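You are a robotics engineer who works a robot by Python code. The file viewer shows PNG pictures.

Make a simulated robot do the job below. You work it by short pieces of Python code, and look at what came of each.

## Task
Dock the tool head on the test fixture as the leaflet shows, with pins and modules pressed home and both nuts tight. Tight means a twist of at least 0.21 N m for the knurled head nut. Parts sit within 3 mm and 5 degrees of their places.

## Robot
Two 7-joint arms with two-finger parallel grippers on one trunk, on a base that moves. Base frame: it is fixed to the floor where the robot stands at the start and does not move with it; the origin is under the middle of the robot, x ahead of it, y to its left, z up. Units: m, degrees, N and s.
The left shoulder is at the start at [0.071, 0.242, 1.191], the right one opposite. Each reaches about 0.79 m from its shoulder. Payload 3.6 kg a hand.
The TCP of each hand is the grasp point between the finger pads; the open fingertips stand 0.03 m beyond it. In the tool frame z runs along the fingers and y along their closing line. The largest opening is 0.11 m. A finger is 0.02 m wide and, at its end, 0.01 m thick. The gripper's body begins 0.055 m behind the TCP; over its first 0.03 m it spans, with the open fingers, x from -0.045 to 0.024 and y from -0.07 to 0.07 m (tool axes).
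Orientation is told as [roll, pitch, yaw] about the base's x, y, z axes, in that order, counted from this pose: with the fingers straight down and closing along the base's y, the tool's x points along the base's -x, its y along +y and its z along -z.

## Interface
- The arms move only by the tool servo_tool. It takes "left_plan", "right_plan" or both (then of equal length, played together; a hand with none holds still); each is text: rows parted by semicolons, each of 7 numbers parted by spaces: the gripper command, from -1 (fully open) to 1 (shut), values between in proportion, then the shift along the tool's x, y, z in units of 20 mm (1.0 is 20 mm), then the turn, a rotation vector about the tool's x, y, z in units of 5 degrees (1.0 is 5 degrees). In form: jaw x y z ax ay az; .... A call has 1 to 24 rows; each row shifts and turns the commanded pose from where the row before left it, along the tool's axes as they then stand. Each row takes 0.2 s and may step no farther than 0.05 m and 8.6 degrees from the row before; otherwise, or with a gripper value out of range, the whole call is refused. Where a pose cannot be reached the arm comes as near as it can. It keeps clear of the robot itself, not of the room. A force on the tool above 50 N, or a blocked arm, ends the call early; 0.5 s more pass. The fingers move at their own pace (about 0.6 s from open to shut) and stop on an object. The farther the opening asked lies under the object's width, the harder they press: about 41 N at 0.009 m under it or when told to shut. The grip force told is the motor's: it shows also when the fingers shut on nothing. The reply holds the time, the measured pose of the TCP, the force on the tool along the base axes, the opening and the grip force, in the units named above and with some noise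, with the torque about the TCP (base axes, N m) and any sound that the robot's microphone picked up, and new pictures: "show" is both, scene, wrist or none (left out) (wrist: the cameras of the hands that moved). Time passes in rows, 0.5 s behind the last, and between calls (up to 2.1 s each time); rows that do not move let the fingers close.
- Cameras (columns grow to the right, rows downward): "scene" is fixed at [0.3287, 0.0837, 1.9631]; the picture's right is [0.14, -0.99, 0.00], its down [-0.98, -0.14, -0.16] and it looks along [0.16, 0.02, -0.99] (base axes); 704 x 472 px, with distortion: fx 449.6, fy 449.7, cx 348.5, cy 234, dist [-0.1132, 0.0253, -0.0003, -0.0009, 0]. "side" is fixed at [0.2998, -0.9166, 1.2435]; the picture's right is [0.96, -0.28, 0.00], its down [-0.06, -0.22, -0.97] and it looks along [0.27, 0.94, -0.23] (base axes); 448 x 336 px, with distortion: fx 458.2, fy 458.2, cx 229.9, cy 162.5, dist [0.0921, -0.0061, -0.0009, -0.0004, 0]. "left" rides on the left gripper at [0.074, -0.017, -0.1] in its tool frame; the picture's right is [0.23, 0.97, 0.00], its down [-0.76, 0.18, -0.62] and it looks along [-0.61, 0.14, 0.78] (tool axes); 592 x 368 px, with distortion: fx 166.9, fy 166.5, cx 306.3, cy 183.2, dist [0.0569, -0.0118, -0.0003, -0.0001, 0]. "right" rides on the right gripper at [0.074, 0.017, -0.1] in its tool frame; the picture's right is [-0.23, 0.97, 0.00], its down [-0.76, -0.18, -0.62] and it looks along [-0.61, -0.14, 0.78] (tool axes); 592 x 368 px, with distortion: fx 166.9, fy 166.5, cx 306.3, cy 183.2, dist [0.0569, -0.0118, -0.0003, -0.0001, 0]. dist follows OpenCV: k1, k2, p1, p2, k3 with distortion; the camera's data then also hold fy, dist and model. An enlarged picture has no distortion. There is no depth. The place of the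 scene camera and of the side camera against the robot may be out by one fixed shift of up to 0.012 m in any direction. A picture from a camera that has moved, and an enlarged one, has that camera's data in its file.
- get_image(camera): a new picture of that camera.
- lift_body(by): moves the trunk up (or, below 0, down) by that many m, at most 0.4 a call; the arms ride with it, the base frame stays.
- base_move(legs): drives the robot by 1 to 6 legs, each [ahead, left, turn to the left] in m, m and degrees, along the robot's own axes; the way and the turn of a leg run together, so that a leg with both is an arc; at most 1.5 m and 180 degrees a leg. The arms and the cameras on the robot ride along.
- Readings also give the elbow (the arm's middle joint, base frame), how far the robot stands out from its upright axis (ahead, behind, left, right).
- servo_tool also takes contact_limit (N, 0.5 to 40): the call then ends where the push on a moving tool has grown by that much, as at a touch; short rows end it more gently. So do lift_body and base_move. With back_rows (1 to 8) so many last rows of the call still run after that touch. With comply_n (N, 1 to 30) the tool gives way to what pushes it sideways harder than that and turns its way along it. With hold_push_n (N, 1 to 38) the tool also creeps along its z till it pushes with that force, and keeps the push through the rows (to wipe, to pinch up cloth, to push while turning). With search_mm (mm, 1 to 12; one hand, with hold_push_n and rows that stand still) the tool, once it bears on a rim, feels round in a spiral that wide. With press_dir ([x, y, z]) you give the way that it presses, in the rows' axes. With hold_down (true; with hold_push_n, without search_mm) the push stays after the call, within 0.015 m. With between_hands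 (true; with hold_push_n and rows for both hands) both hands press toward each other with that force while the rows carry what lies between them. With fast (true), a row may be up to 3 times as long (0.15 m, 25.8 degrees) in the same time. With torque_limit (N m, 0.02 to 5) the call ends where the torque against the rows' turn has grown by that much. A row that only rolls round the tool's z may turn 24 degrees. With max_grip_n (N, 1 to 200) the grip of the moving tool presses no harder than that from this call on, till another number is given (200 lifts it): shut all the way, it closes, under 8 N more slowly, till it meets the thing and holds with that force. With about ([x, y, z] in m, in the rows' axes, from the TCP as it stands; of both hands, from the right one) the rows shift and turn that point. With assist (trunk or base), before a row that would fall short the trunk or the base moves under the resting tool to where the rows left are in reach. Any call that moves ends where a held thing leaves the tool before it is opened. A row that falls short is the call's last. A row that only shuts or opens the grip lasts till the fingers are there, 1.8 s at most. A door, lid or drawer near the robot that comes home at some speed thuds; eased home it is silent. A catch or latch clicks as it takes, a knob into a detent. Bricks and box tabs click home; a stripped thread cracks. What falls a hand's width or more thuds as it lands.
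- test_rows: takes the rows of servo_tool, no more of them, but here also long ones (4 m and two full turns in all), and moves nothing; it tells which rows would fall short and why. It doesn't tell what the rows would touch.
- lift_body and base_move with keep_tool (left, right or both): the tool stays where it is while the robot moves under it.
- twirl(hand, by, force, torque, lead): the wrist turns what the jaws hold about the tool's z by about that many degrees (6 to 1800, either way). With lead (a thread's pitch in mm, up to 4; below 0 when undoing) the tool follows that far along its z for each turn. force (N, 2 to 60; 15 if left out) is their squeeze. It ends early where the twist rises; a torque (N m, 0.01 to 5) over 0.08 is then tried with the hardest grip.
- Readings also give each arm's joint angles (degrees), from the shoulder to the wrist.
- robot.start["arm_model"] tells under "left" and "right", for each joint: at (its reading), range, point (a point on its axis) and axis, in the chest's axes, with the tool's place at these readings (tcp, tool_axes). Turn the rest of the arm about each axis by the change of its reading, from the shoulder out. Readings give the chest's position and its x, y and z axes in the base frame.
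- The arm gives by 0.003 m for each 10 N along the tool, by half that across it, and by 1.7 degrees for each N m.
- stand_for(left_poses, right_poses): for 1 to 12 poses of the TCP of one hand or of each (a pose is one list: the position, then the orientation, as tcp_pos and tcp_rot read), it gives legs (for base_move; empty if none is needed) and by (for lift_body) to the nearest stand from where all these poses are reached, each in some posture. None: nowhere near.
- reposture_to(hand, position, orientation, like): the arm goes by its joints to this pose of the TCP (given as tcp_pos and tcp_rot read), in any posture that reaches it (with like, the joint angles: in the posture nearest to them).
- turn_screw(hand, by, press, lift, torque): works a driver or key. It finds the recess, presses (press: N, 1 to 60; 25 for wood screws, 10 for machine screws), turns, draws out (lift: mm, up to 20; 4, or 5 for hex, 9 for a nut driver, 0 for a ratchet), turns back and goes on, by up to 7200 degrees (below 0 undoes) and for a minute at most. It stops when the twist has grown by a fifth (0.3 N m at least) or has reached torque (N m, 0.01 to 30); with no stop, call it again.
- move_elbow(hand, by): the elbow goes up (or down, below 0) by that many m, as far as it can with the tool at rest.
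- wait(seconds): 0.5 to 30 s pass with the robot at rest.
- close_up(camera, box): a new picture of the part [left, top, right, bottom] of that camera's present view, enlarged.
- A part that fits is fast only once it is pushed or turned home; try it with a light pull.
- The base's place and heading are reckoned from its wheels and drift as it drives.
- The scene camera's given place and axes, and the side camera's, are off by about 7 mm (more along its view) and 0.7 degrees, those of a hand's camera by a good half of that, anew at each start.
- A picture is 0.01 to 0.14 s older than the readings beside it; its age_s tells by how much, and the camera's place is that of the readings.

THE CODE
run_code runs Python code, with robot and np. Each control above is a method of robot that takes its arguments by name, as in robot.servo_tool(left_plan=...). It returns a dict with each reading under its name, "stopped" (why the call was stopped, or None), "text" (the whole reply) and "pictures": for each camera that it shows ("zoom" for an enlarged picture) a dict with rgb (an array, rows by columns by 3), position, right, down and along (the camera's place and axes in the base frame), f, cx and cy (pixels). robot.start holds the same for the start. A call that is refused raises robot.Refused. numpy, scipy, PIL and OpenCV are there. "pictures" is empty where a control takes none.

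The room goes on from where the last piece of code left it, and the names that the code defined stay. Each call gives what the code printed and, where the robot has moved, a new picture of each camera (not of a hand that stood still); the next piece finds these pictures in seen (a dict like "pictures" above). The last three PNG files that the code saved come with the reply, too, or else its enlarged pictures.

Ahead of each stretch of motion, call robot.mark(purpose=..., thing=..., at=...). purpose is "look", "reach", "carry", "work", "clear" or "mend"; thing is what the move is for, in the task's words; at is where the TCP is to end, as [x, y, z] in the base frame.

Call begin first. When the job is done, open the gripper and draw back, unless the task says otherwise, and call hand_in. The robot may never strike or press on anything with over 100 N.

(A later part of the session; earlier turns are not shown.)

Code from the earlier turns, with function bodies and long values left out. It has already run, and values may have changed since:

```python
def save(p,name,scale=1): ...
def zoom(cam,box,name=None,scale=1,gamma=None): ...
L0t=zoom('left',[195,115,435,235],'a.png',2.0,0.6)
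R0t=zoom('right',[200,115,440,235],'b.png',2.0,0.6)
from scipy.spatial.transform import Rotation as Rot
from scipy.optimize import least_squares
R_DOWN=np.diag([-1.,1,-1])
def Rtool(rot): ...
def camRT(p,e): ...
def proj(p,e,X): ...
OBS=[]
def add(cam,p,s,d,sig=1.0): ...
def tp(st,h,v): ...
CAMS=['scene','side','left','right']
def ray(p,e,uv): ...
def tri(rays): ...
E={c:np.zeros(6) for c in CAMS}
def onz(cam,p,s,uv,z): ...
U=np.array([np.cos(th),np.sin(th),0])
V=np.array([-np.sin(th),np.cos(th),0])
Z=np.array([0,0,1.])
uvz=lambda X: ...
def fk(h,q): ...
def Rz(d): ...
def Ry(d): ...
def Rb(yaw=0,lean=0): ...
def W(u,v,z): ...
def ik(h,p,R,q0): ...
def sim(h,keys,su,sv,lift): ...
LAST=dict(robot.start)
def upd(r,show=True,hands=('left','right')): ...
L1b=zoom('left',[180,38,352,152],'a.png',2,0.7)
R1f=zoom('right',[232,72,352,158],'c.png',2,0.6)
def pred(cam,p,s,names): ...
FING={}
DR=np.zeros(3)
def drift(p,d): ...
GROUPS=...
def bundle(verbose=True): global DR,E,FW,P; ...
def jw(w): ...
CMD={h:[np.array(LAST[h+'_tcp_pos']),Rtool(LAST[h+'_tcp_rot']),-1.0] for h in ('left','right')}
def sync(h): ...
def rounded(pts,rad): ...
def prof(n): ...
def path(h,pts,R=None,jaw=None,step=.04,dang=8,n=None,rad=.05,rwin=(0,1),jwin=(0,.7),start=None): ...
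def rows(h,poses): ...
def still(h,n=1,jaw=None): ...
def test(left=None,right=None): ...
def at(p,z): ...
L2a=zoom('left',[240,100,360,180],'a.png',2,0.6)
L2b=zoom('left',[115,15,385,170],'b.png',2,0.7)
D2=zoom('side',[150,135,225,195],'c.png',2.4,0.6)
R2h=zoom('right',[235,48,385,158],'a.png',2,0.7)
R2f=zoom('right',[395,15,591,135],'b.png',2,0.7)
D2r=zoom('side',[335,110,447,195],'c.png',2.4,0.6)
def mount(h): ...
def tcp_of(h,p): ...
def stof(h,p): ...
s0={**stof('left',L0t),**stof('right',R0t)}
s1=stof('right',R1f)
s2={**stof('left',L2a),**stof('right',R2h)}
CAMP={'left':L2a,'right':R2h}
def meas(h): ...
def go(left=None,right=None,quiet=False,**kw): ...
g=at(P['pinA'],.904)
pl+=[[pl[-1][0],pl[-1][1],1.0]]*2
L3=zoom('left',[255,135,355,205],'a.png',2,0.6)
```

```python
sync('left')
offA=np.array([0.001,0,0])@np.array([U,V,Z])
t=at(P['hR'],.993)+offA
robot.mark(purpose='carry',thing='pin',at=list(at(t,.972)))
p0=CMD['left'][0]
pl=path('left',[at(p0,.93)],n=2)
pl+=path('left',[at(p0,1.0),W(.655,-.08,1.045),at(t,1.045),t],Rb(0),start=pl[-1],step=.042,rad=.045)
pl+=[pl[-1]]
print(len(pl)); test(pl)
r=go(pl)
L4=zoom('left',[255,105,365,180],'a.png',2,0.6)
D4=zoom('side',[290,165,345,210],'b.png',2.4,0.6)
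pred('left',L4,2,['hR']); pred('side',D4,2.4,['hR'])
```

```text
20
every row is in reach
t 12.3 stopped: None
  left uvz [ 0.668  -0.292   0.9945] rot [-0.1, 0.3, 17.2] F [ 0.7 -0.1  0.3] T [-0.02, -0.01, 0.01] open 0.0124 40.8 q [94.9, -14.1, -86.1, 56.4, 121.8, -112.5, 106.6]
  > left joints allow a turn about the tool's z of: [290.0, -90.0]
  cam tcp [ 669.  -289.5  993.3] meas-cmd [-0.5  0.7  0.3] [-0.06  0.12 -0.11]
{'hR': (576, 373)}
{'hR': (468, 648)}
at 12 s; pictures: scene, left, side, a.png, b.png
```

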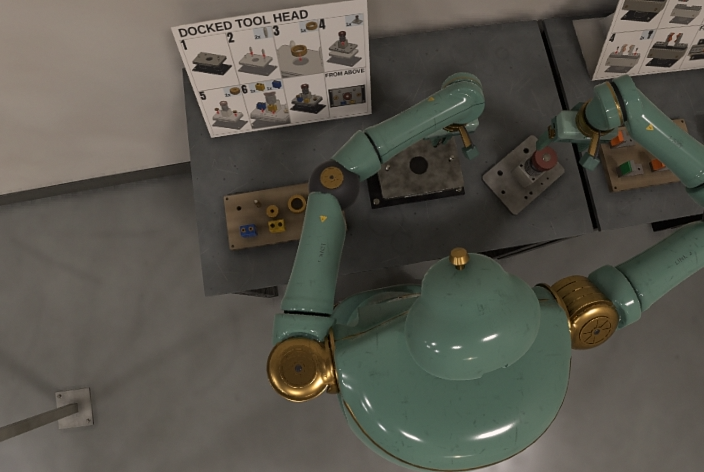

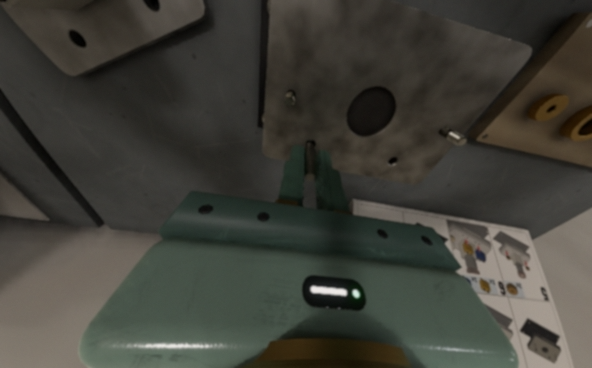

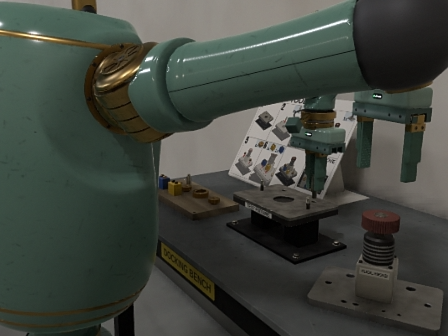

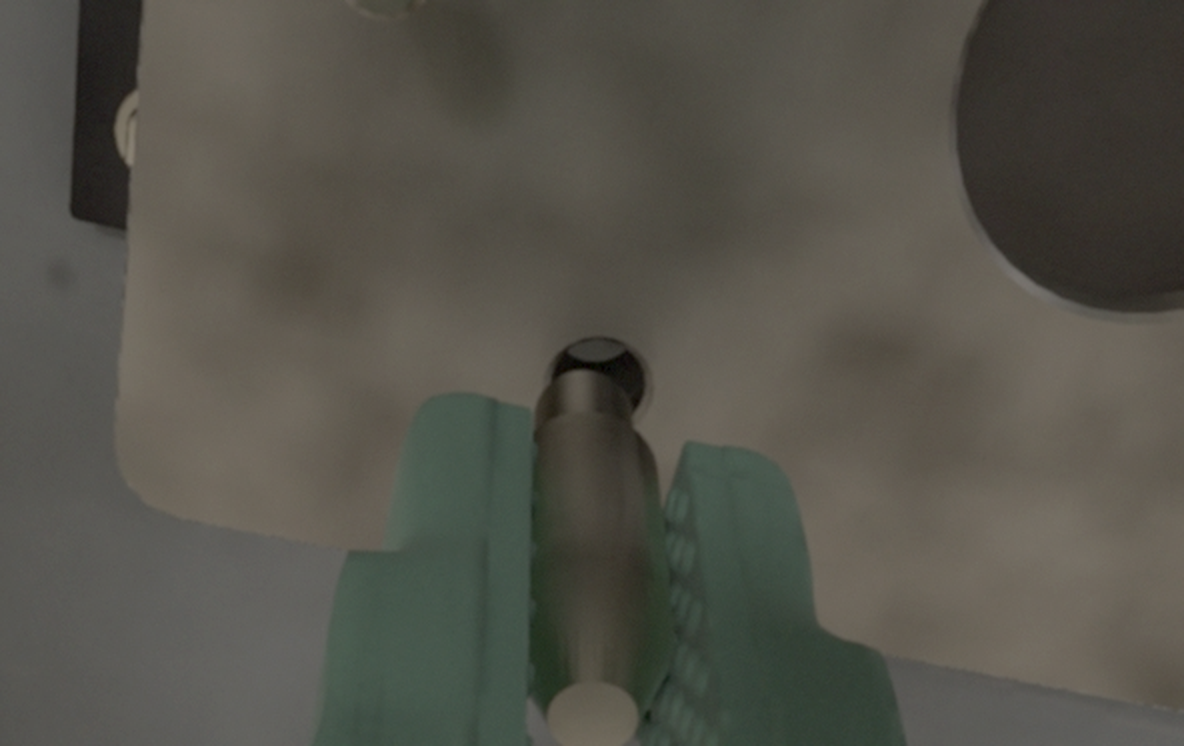

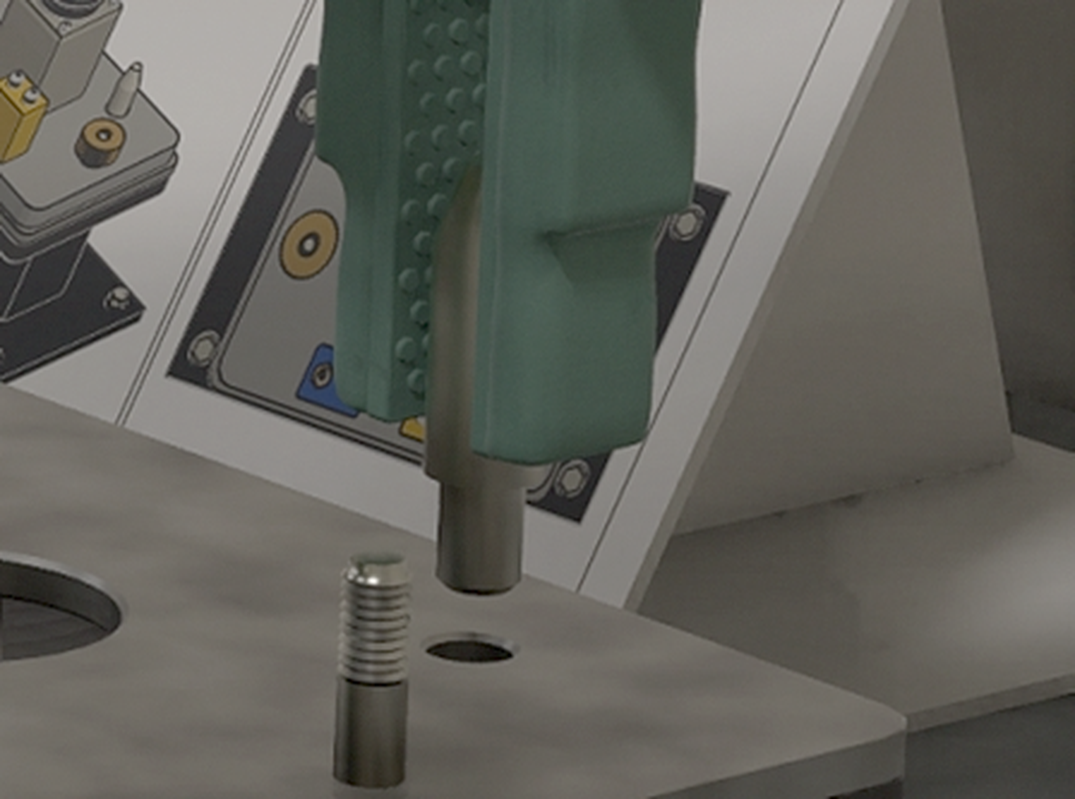

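```python
def rs(cam,p,s,uv): return ray(drift(p,DR),E[cam],(np.array(uv,float)+.5)/s-.5)
def tri2(*a):
    rr=[rs(*x) for x in a]; X=tri(rr); return X
def mm(X): return (uvz(X)*1000).round(1)
hole=tri2(('left',L4,2,(598,387)),('side',D4,2.4,(471,648)))
tip=tri2(('left',L4,2,(585,413)),('side',D4,2.4,(478.5,581)))
print(mm(hole),mm(tip),mm(hole-tip), (tip-meas('left')[0])@meas('left')[1]*1000)
L4b=zoom('left',[270,70,470,190],'a.png',2,0.6)
R4=zoom('right',[455,60,575,135],'b.png',2,0.6)
pred('left',L4b,2,['hR','hL','stR','stL','ctr'])
```

```text
[ 670.7 -287.8  933. ] [ 669.6 -289.6  942.1] [ 1.1  1.8 -9.1] [-0.6422 -0.0295 51.2193]
{'hR': (234, 444), 'hL': (742, 551), 'stR': (92, 180), 'stL': (1148, 436), 'ctr': (606, 256)}
at 12 s; pictures: a.png, b.png
```

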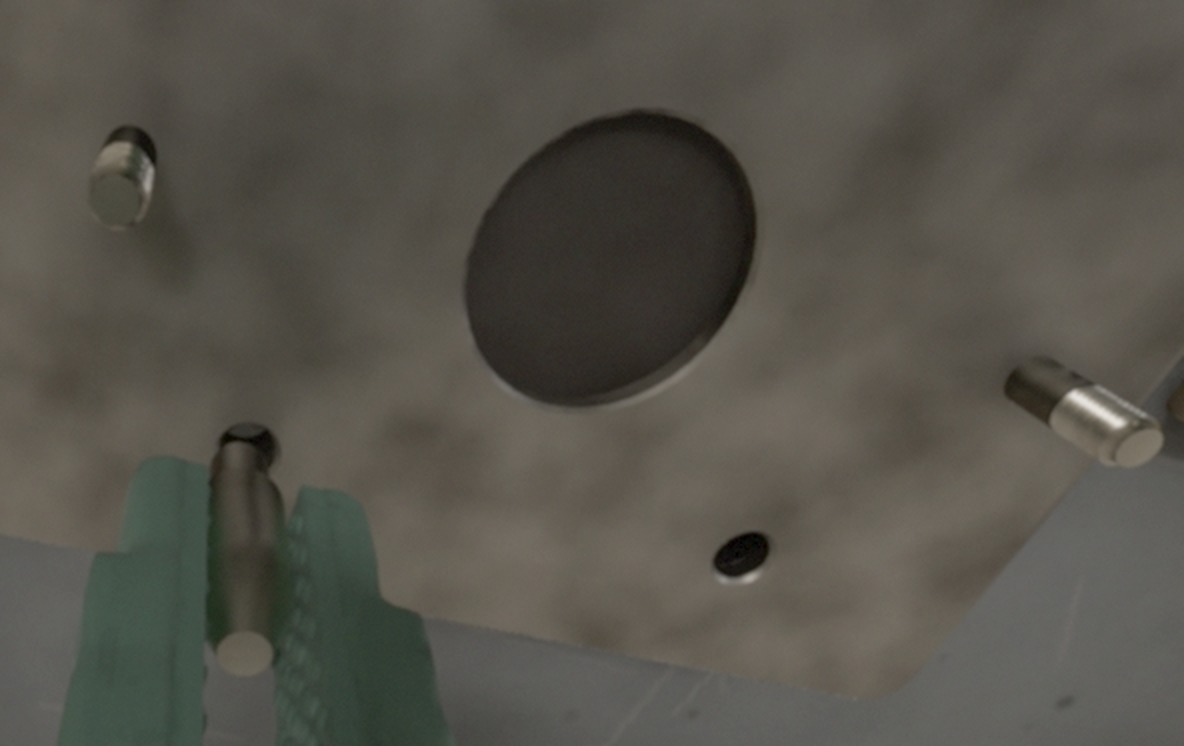

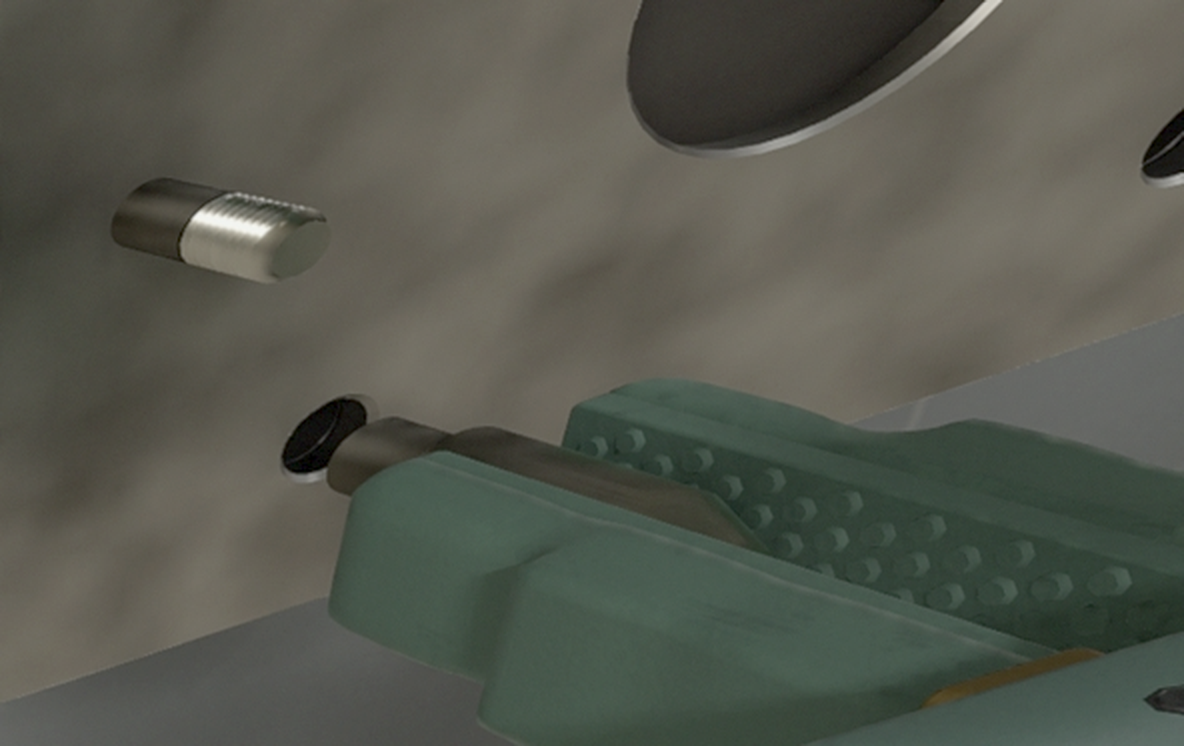

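```python
add('left',L4b,2,dict(stR=(118,199),stL=(1138,447),hL=(742,557)))
add('left',L4,2,dict(hR=(598,387),tipA=(585,413)),1.3)
add('side',D4,2.4,dict(hR=(471,648),tipA=(478.5,581),stR=(377,560)))
add('right',R4,2,dict(hR=(330,438),tipA=(372,456),stR=(301,248)),2.5)
s4=stof('left',L4)
FING.update(l4pp=('left',1,.0062,s4,False),l4pm=('left',1,-.0062,s4,False))
add('side',D4,2.4,dict(l4pp=(388,421),l4pm=(473,452)),2.5)
add('left',L4,2,dict(l4pp=(684,443),l4pm=(533,409)),2.5)
# big circles carry a perspective bias: weigh them less
OBS[:]=[(o[0],o[1],o[2],o[3],3.0 if (o[2] in('ring','ctr') and o[0] in('left','right')) else o[4]) for o in OBS]
TOFF={'left':np.zeros(3),'right':np.zeros(3)}; FW=np.array([.0095,.03,0]); PE={}
def pkey(o): return (o[0],)+tuple(np.round(o[1]['position'],3))
def bundle(verbose=True,ps=(.0003,.03),fs=1e-5):
    global E,P,DR,FW,TOFF,PE
    names=sorted({o[2] for o in OBS if o[2] not in FING and sum(q[2]==o[2] for q in OBS)>1})
    X0=np.array([P[n] if n in P else tri([ray(o[1],E[o[0]],o[3]) for o in OBS if o[2]==n]) for n in names])
    pics={}
    for o in OBS:
        if o[2] in FING or o[2] in names: pics.setdefault(id(o[1]),[]).append(o)
    use=[o for g in pics.values() for o in g]
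    keys=list(dict.fromkeys(pkey(o) for o in use if o[0] in('left','right'))); n0=40+6*len(keys)
    FT={n:(np.array(v[3][v[0]+'_tcp_pos']),Rtool(v[3][v[0]+'_tcp_rot'])) for n,v in FING.items()}
    G=[(g[0][0],g[0][1],pkey(g[0]),[o[2] for o in g],np.array([o[3] for o in g]),np.array([[o[4]] for o in g])) for g in pics.values()]
    def un(x):
        d=x[24:27]; fw=x[27:30]; to={'left':x[30:33],'right':x[33:36]}; X={n:x[n0+3*i:n0+3+3*i] for i,n in enumerate(names)}
        Rd=Rz(np.degrees(d[2]))
        for n,(h,sx,y,s_,pre) in FING.items():
            q=FT[n][0]+FT[n][1]@(to[h]+[sx*fw[0],y+np.sign(y)*fw[2],fw[1]]); X[n]=Rd@q+[d[0],d[1],0] if pre else q
        return {c:x[6*i:6*i+6] for i,c in enumerate(CAMS)},X,d,fw,to,{k:x[40+6*i:46+6*i] for i,k in enumerate(keys)}
    def f(x):
        e,X,d,fw,to,pe=un(x); r=[]
        for c,p,k,ns,uv,sg in G:
            q=dict(drift(p,d)); q['f']=q['f']*(1+x[36+CAMS.index(c)])
            r.append(((np.atleast_2d(proj(q,e[c]+pe.get(k,0),np.array([X[n] for n in ns])))-uv)/sg).ravel())
        for c in CAMS:
            s=(0.012,1.) if c in('scene','side') else (0.005,0.6)
            r+= [e[c][:3]/s[0],e[c][3:]/np.radians(s[1])]
        r+=[d/[.01,.01,.02],(fw-[.0095,.03,0])/[.001,.001,.001],x[30:36]/.001,x[36:40]/fs]
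        for v in pe.values(): r+=[v[:3]/ps[0],v[3:]/np.radians(ps[1])]
        for g in GROUPS:
            z=np.array([X[n][2] for n in g]); r.append((z-z.mean())/0.0002)
        return np.concatenate(r)
    s=least_squares(f,np.r_[np.concatenate([E[c] for c in CAMS]),DR,FW,np.zeros(10+6*len(keys)),X0.ravel()],x_scale=0.01,max_nfev=6)
    E,P,DR,FW,TOFF,PE=un(s.x)
    for c in CAMS: print(c,(E[c][:3]*1000).round(1),np.degrees(E[c][3:]).round(2))
    print('drift',DR,'fw',FW,'toff',TOFF,'f',s.x[36:40],'cost',s.cost)
    for k,v in PE.items(): print(k[0],np.array(k[1:]),(v[:3]*1000).round(1),np.degrees(v[3:]).round(2))
    if verbose: print('; '.join(f"{n} {mm(P[n])}" for n in names))
    res=s.fun[:2*len(use)].reshape(-1,2); print('rms',np.sqrt((res**2).mean()))
    print([(o[0],o[2],r.round(1).tolist()) for o,r in zip(use,res) if np.abs(r).max()>1.4])
bundle(False,fs=.01); bundle()
```

```text
scene [-6.7  9.1 11.7] [-0.1   0.77  0.14]
side [-1.9  2.4 -1.5] [-0.3   0.08  0.09]
left [-2.8  0.4 -7.3] [-0.42 -0.26  0.25]
right [-1.8  1.  -5. ] [ 0.03  0.1  -0.07]
drift [ 0.0004  0.0001 -0.0062] fw [0.0095 0.0302 0.0009] toff {'left': array([ 0.0011, -0.0008, -0.0001]), 'right': array([-0.0006,  0.001 ,  0.0004])} f [ 0.0017  0.0057  0.002  -0.0003] cost 59.66257019834461
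right [ 0.337 -0.014  1.319] [0.3 0.  0.2] [-0.01  0.03  0.01]
left [0.294 0.318 1.242] [-0.1  0.  -0.1] [ 0.   -0.02  0.01]
left [0.401 0.283 1.241] [-0.3  0.1  0.2] [-0.01  0.   -0.01]
right [ 0.544 -0.02   1.318] [-0.7 -0.1  0.1] [-0.   -0.05 -0.03]
left [0.455 0.337 1.05 ] [ 0.5 -0.1  0.2] [-0.    0.01  0.01]
right [ 0.637 -0.318  1.19 ] [ 0.4  0.1 -0.3] [0.01 0.02 0.02]
left [ 0.66  -0.115  1.094] [-0.1 -0.  -0.3] [ 0.  0. -0.]
rms 0.44949853842400633
[('right', 'bNL', [1.7, 0.7]), ('side', 'rpM', [1.6, 0.1]), ('side', 'nut1', [-1.4, 0.3])]
scene [-5.7  8.8 13.4] [-0.11  0.72  0.15]
side [-2.5  2.3  3.5] [-0.31  0.12  0.08]
left [-3.   0.3 -7.1] [-0.45 -0.23  0.27]
right [-1.8  0.9 -5.1] [ 0.02  0.08 -0.07]
drift [ 0.0005 -0.0001 -0.0058] fw [0.0095 0.0302 0.0008] toff {'left': array([ 0.0011, -0.0009, -0.0001]), 'right': array([-0.0005,  0.001 ,  0.0003])} f [ 0.  0.  0. -0.] cost 61.3081804538596
right [ 0.337 -0.014  1.319] [0.3 0.  0.2] [-0.01  0.03  0.01]
left [0.294 0.318 1.242] [-0.1  0.   0. ] [ 0.   -0.02  0.01]
left [0.401 0.283 1.241] [-0.3  0.1  0.2] [-0.01 -0.   -0.01]
right [ 0.544 -0.02   1.318] [-0.7 -0.1  0. ] [-0.   -0.05 -0.04]
left [0.455 0.337 1.05 ] [ 0.5 -0.1  0.1] [-0.    0.01  0.01]
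right [ 0.637 -0.318  1.19 ] [ 0.4  0.1 -0.2] [0.01 0.02 0.03]
left [ 0.66  -0.115  1.094] [-0.1 -0.  -0.3] [ 0.  0. -0.]
Hb1 [ 520.9 -513.8  861.5]; Hb2 [ 530.  -529.4  861.5]; HpL [ 594.5 -460.8  861.5]; HpR [ 642.4 -543.8  861.5]; HsL [ 544.1 -457.6  861.5]; Hy1 [ 550.1 -563.9  861.5]; Hy2 [ 561.1 -583.   861.5]; b1 [545.5 192.5 904.8]; b2 [545.4 174.5 904.6]; bFL [ 679.7 -135.5  863. ]; bNL [ 572.2 -134.9  863. ]; bNR [ 571.5 -346.9  863. ]; cFL [ 590.4 -493.5  921.4]; cNL [ 552.4 -515.4  921.5]; cap [ 582.3 -523.2  994.8]; ctr [ 625.7 -240.9  934.9]; hL [ 668.2 -193.2  934.8]; hR [ 668.  -289.   934.9]; nut1 [584.6 120.9 882.2]; nut2 [589.4 -14.8 882.2]; pinA [609.3 203.1 905.5]; pinB [609.1 153.3 905.5]; ring [593.1  59.2 881.6]; sFL [637.  229.9 867.8]; sFR [636.3 -43.3 867.8]; sNL [517.7 230.5 867.9]; sNR [516.6 -42.9 867.9]; stL [ 626.4 -165.1  960.7]; stR [ 626.  -316.7  960.7]; tipA [ 667.1 -290.7  943.9]; y1 [545.3 122.8 904.2]; y2 [545.1 104.7 904.2]
rms 0.4546742315782733
[('right', 'bNL', [1.7, 0.7]), ('side', 'rpM', [1.6, -0.1]), ('side', 'r1mp', [-1.4, -0.7]), ('side', 'nut1', [-1.4, 0.3])]
at 12 s; pictures: none, as the robot has not moved
```

```python
t=CMD['left'][0]+W(.0008,.0021,0)
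robot.mark(purpose='work',thing='pin',at=list(at(t,.9714)))
R=CMD['left'][1]
pl=[[at(t,z),R,1.] for z in (.9905,.987,.984,.980,.976,.972,.969)]
r=go(pl,contact_limit=8)
D5=zoom('side',[290,165,345,210],'b.png',2.4,0.6)
```

```text
t 14.3 stopped: stopped in row 7 (left hand): the force on the tool changed by as much as was asked; the commanded pose now lies on the row's line, as far along as the tool got
  left uvz [ 0.6687 -0.2902  0.9763] rot [0.0, 0.3, 17.2] F [-0.9  0.8 -1.1] T [0.02, 0.04, -0.03] open 0.0124 41.1 q [92.9, -14.0, -86.7, 56.1, 119.5, -110.9, 105.3]
  > left joints allow a turn about the tool's z of: [280.0, -90.0]
  > stopped in row 7 (left hand): the force on the tool changed by as much as was asked; the commanded pose now lies on the row's line, as far along as the tool got
  cam tcp [ 669.6 -288.2  977.1] meas-cmd [-0.8 -0.   8.1] [-0.07  0.22 -0.07]
at 14 s; pictures: scene, left, side, b.png
```

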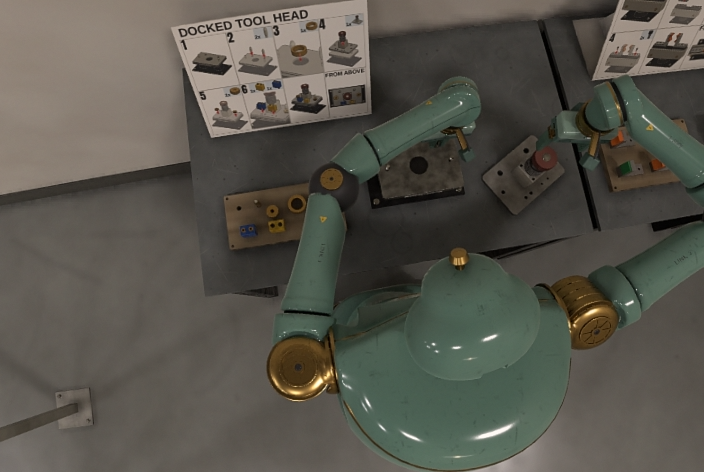

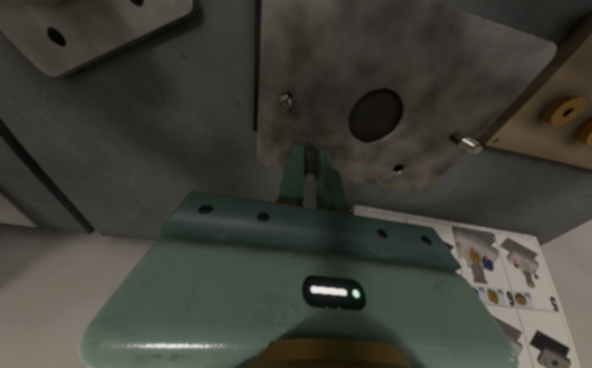

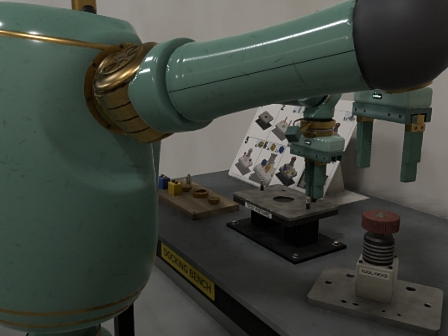

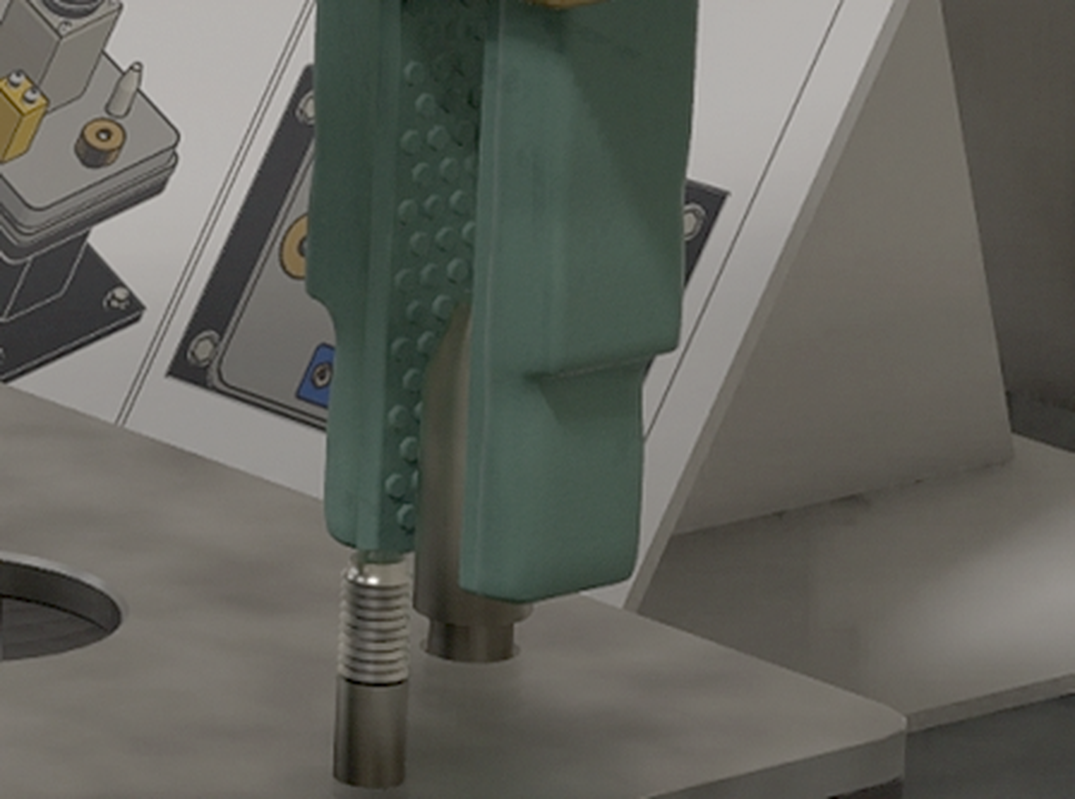

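```python
r=go(still('left',8),hold_push_n=30)
D5=zoom('side',[295,180,335,210],'b.png',2.2,0.6)
```

```text
t 16.0 stopped: None
  left uvz [ 0.6694 -0.29    0.9709] rot [-0.3, -0.1, 17.2] F [-0.9 -0.8 28.6] T [0.04, 0.06, 0.03] open 0.0124 40.5 q [92.1, -14.0, -86.8, 55.8, 118.1, -109.9, 104.6]
  > left_mean force: [-0.49, -0.83, 20.5]
  > right_mean force: [0.03, 0.13, -0.26]
  > left joints allow a turn about the tool's z of: [280.0, -90.0]
  > heard: snap
  cam tcp [ 669.2 -287.7  971.5] meas-cmd [-0.3  0.5 -5.6] [-0.09 -0.48 -0.14]
at 16 s; pictures: scene, left, side, b.png
```

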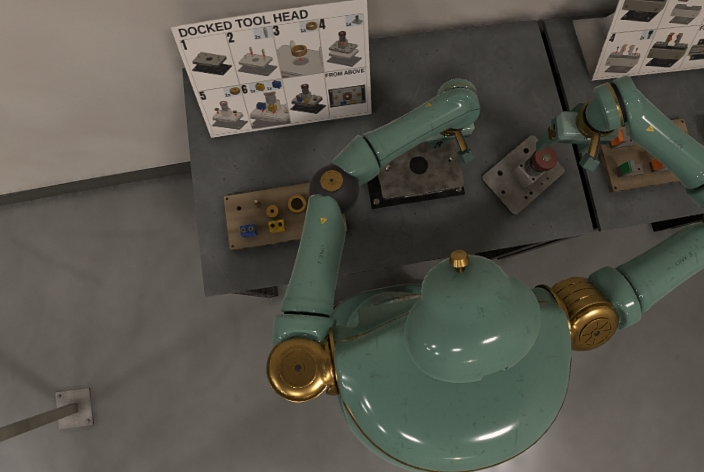

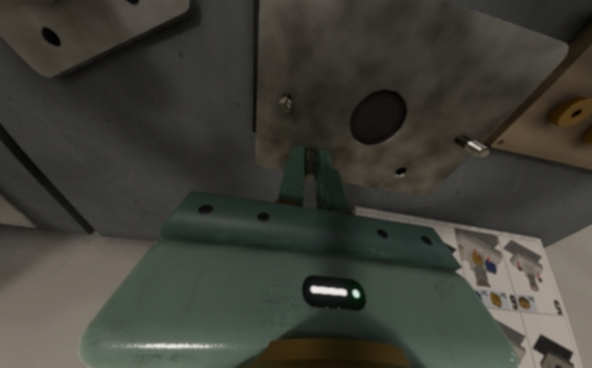

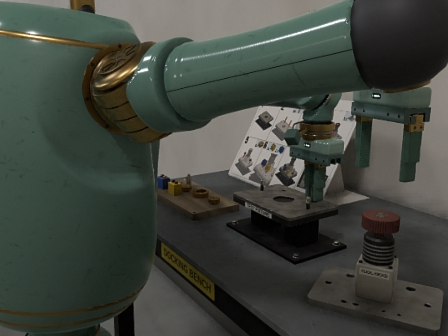

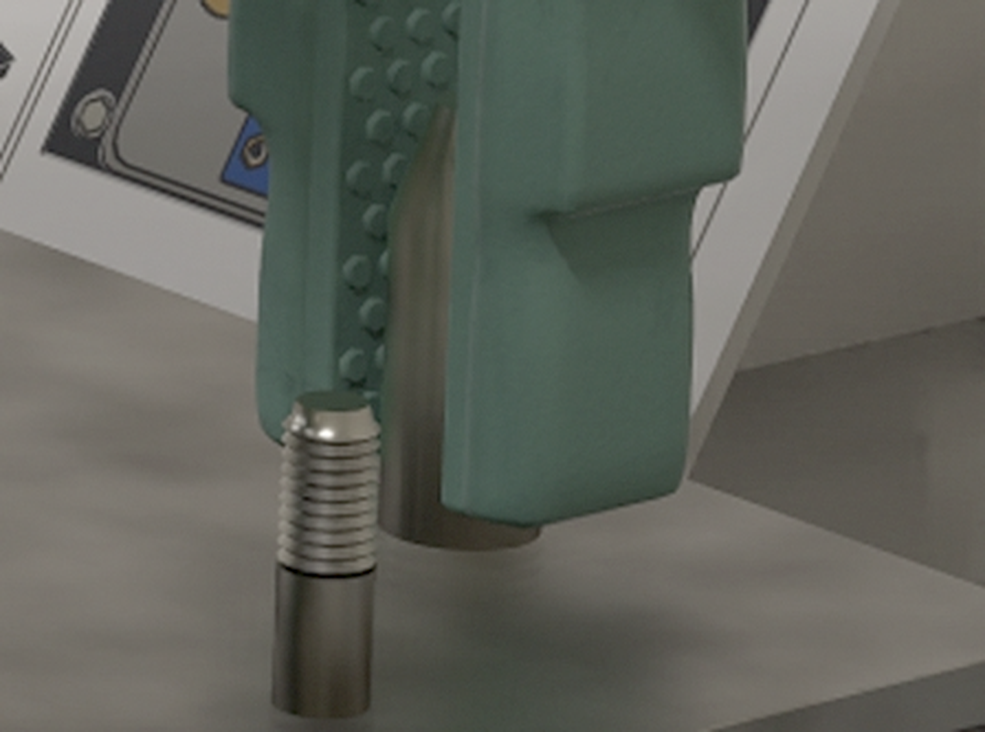

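```python
p,R,j=CMD['left']
r=go([[p+Z*.0018,R,j]]*3)
```

```text
t 16.8 stopped: None
  left uvz [ 0.6694 -0.29    0.9709] rot [-0.3, -0.2, 17.2] F [ 0.7 -0.8 23. ] T [0.0, 0.02, -0.01] open 0.0124 41.0 q [92.1, -13.8, -86.9, 56.3, 118.1, -109.9, 104.9]
  > left_mean force: [1.8, -0.9, 23.36]
  > right_mean force: [-0.04, -0.06, -0.16]
  > left joints allow a turn about the tool's z of: [280.0, -90.0]
  cam tcp [ 669.2 -287.7  971.4] meas-cmd [-0.1 -0.  -1.9] [ 0.02 -0.03  0.03]
at 17 s; pictures: scene, side
```

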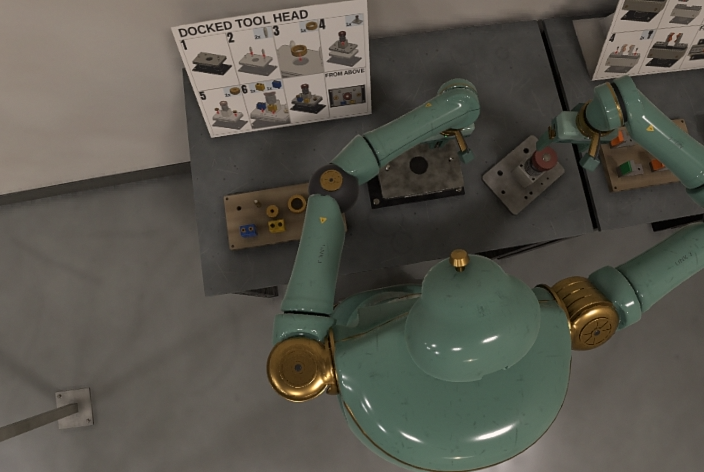

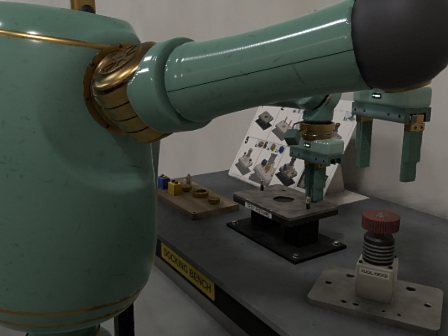

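```python
def syncF(h,F=None):
    p,R=meas(h); F=np.array(LAST[h+'_contact_force']) if F is None else np.array(F)
    CMD[h][0]=p-R@(np.array([.00015,.00015,.0003])*(R.T@F)); CMD[h][1]=R
syncF('left',r['left_mean force'])
p,R=meas('left')
r=go([[p-Z*.002,R,1.]]+[[p+Z*.0015,R,1.]]*3)
```

```text
t 17.6 stopped: None
  left uvz [ 0.6694 -0.2901  0.971 ] rot [-0.2, 0.0, 17.2] F [ 0.  -0.2  4.4] T [0.03, -0.04, -0.05] open 0.0124 40.9 q [92.3, -13.8, -86.9, 56.3, 118.4, -110.2, 105.1]
  > left_mean force: [-0.09, -0.2, 4.37]
  > right_mean force: [0.03, 0.25, -0.09]
  > left joints allow a turn about the tool's z of: [280.0, -90.0]
  cam tcp [ 669.7 -289.1  972. ] meas-cmd [ 0.5 -1.4 -1. ] [0.13 0.21 0.  ]
at 18 s; pictures: scene, side
```

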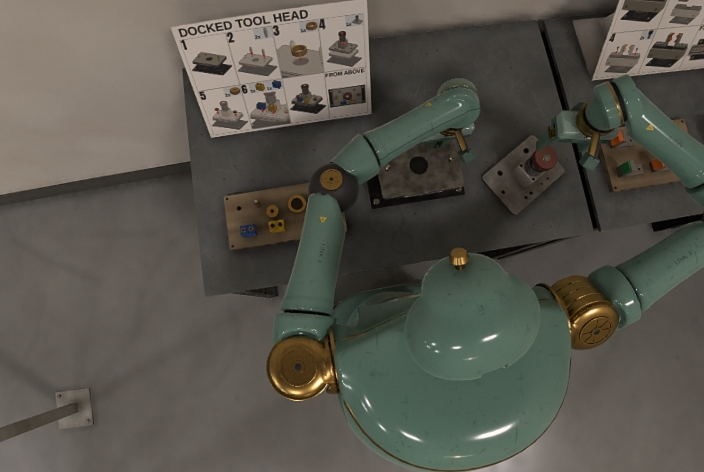

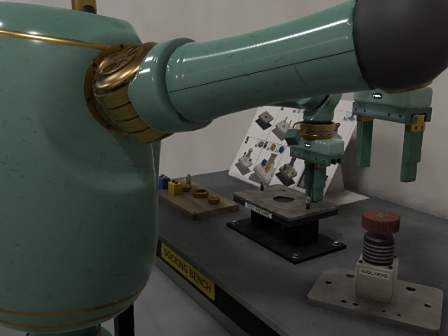

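```python
CMD['left']=[at(t,CMD['left'][0][2]),Rb(0),1.]
p,R,j=CMD['left']
r=go([[p+Z*.0037,R,j]]*3)
```

```text
t 18.3 stopped: None
  left uvz [ 0.6697 -0.2901  0.971 ] rot [-0.2, 0.3, 17.2] F [-1.7 -0.8 -4.5] T [-0.07, 0.03, 0.0] open 0.0124 40.9 q [92.3, -13.8, -86.8, 56.2, 118.7, -110.3, 105.0]
  > left_mean force: [-1.53, -1.72, -5.26]
  > right_mean force: [-0.19, -0.28, -0.36]
  > left joints allow a turn about the tool's z of: [280.0, -90.0]
  cam tcp [ 670.1 -288.9  971.5] meas-cmd [-0.2 -0.8 -5.2] [-0.15  0.19 -0.22]
at 18 s; pictures: scene, side
```

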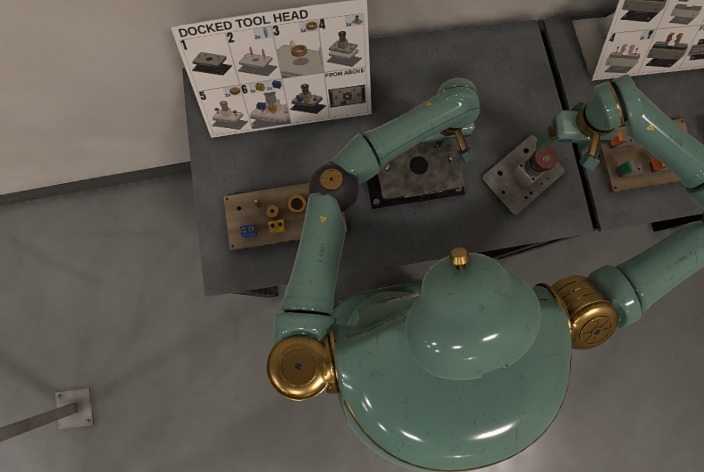

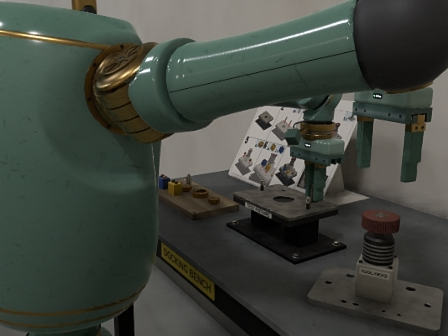

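```python
def go(left=None,right=None,quiet=False,**kw):
    pl={h:p for h,p in (('left',left),('right',right)) if p}
    kw.setdefault('show','wrist')
    r=robot.servo_tool(**{h+'_plan':rows(h,p) for h,p in pl.items()},**kw)
    upd(r,not quiet,tuple(pl))
    for h,p in pl.items():
        CMD[h]=list(p[-1])
        if h not in r['pictures']: continue
        CAMP[h]=r['pictures'][h]; m,M=meas(h)
        if not quiet: print('  cam tcp',mm(m),'meas-cmd',mm(m-CMD[h][0]),np.degrees(Rot.from_matrix(M@CMD[h][1].T).as_rotvec()).round(2))
        if r['stopped'] or 'hold_push_n' in kw: syncz(h)
    return r
def syncz(h,F=None,k=.0004):
    F=LAST[h+'_contact_force'][2] if F is None else F
    CMD[h][0]=at(CMD[h][0],(meas(h)[0][2]+LAST[h+'_tcp_pos'][2])/2-k*F)
syncz('left',-5.3)
p,R,j=CMD['left']
robot.mark(purpose='clear',thing='pin',at=list(at(p,1.02)))
pl=[[p-Z*.002,R,jw(.034)]]*2
pl+=path('left',[at(p,1.015)],start=pl[-1],n=2)
r=go(pl,quiet=True)
print(r['stopped'],mm(meas('left')[0]-CMD['left'][0]))
g=at(P['pinB'],.904)+W(.0018,.0005,0)
robot.mark(purpose='reach',thing='pin',at=list(g))
pl=path('left',[W(.655,-.1,1.02),at(g,1.0),at(g,.945)],step=.045)
pl+=path('left',[g],start=pl[-1],step=.018)
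r=go(pl)
L6=zoom('left',[255,135,355,205],'a.png',2,0.6)
pred('left',L6,2,['pinB'])
```

```text
None [-1.5 -0.4 -0.3]
t 23.6 stopped: None
  left uvz [0.6102 0.1534 0.9013] rot [-0.2, 0.3, 17.2] F [ 0.1 -0.6  0.7] T [-0.01, 0.0, -0.01] open 0.0347 0.1 q [75.5, 64.4, -80.8, 111.4, 108.0, -100.1, 77.4]
  > left joints allow a turn about the tool's z of: [250.0, -90.0]
  cam tcp [610.5 153.6 902.3] meas-cmd [-0.4 -0.3 -1.7] [-0.22  0.13 -0.14]
{'pinB': (656, 466)}
at 24 s; pictures: scene, left, side, a.png
```

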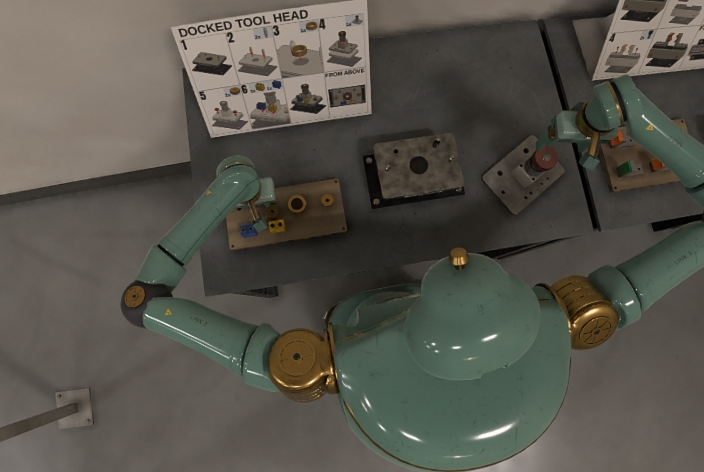

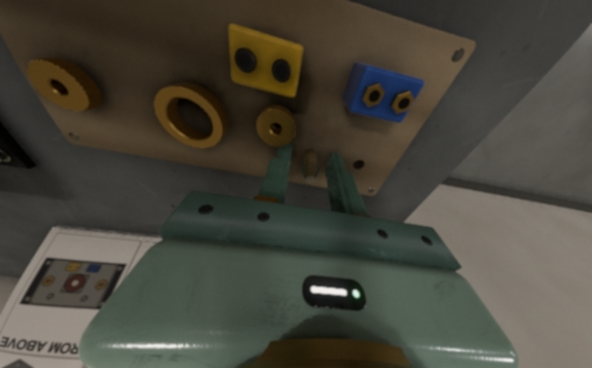

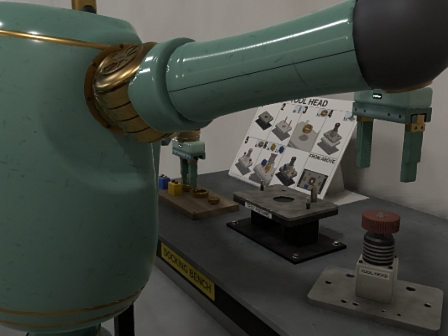

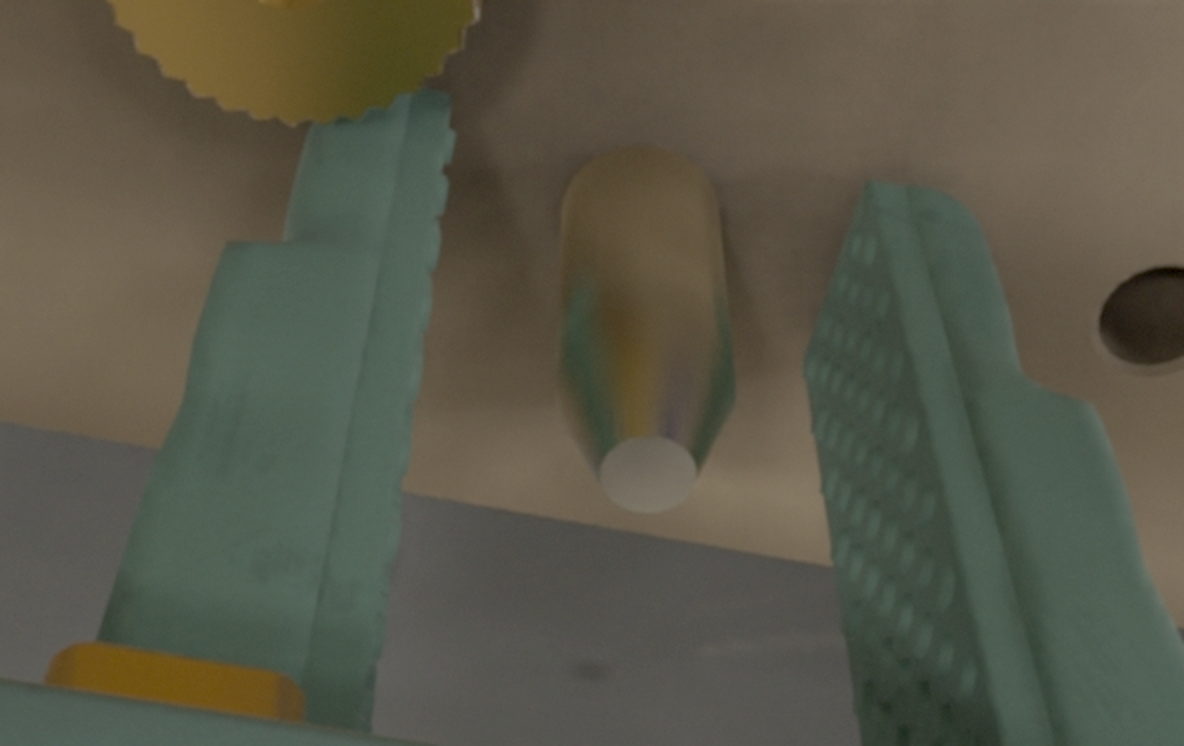

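```python
CMD['left'][0]=CMD['left'][0]-Z*.0015
t=at(P['hL'],.990)+W(.0016,.0008,0)
robot.mark(purpose='carry',thing='pin',at=list(at(t,.97)))
p0=CMD['left'][0]
pl=still('left',2,1.)
pl+=path('left',[at(p0,.928)],n=2,start=pl[-1])
pl+=path('left',[at(p0,1.0),W(.665,-.05,1.035),at(t,1.035),t],Rb(0),start=pl[-1],step=.042,rad=.045)
r=go(pl)
L7=zoom('left',[255,105,365,180],'a.png',2,0.6)
D7=zoom('side',[260,155,315,200],'b.png',2.4,0.6)
pred('left',L7,2,['hL']); pred('side',D7,2.4,['hL'])
```

```text
t 28.1 stopped: None
  left uvz [ 0.6687 -0.1945  0.9903] rot [-0.2, 0.3, 17.2] F [ 0.2  0.3 -0.6] T [0.0, 0.0, -0.02] open 0.0123 41.0 q [94.4, 5.4, -86.5, 79.3, 123.0, -112.8, 110.2]
  > left joints allow a turn about the tool's z of: [310.0, -100.0]
  cam tcp [ 669.4 -193.7  990.8] meas-cmd [-0.3 -1.3  0.8] [-0.23  0.19 -0.12]
{'hL': (598, 395)}
{'hL': (476, 629)}
at 28 s; pictures: scene, left, side, a.png, b.png
```

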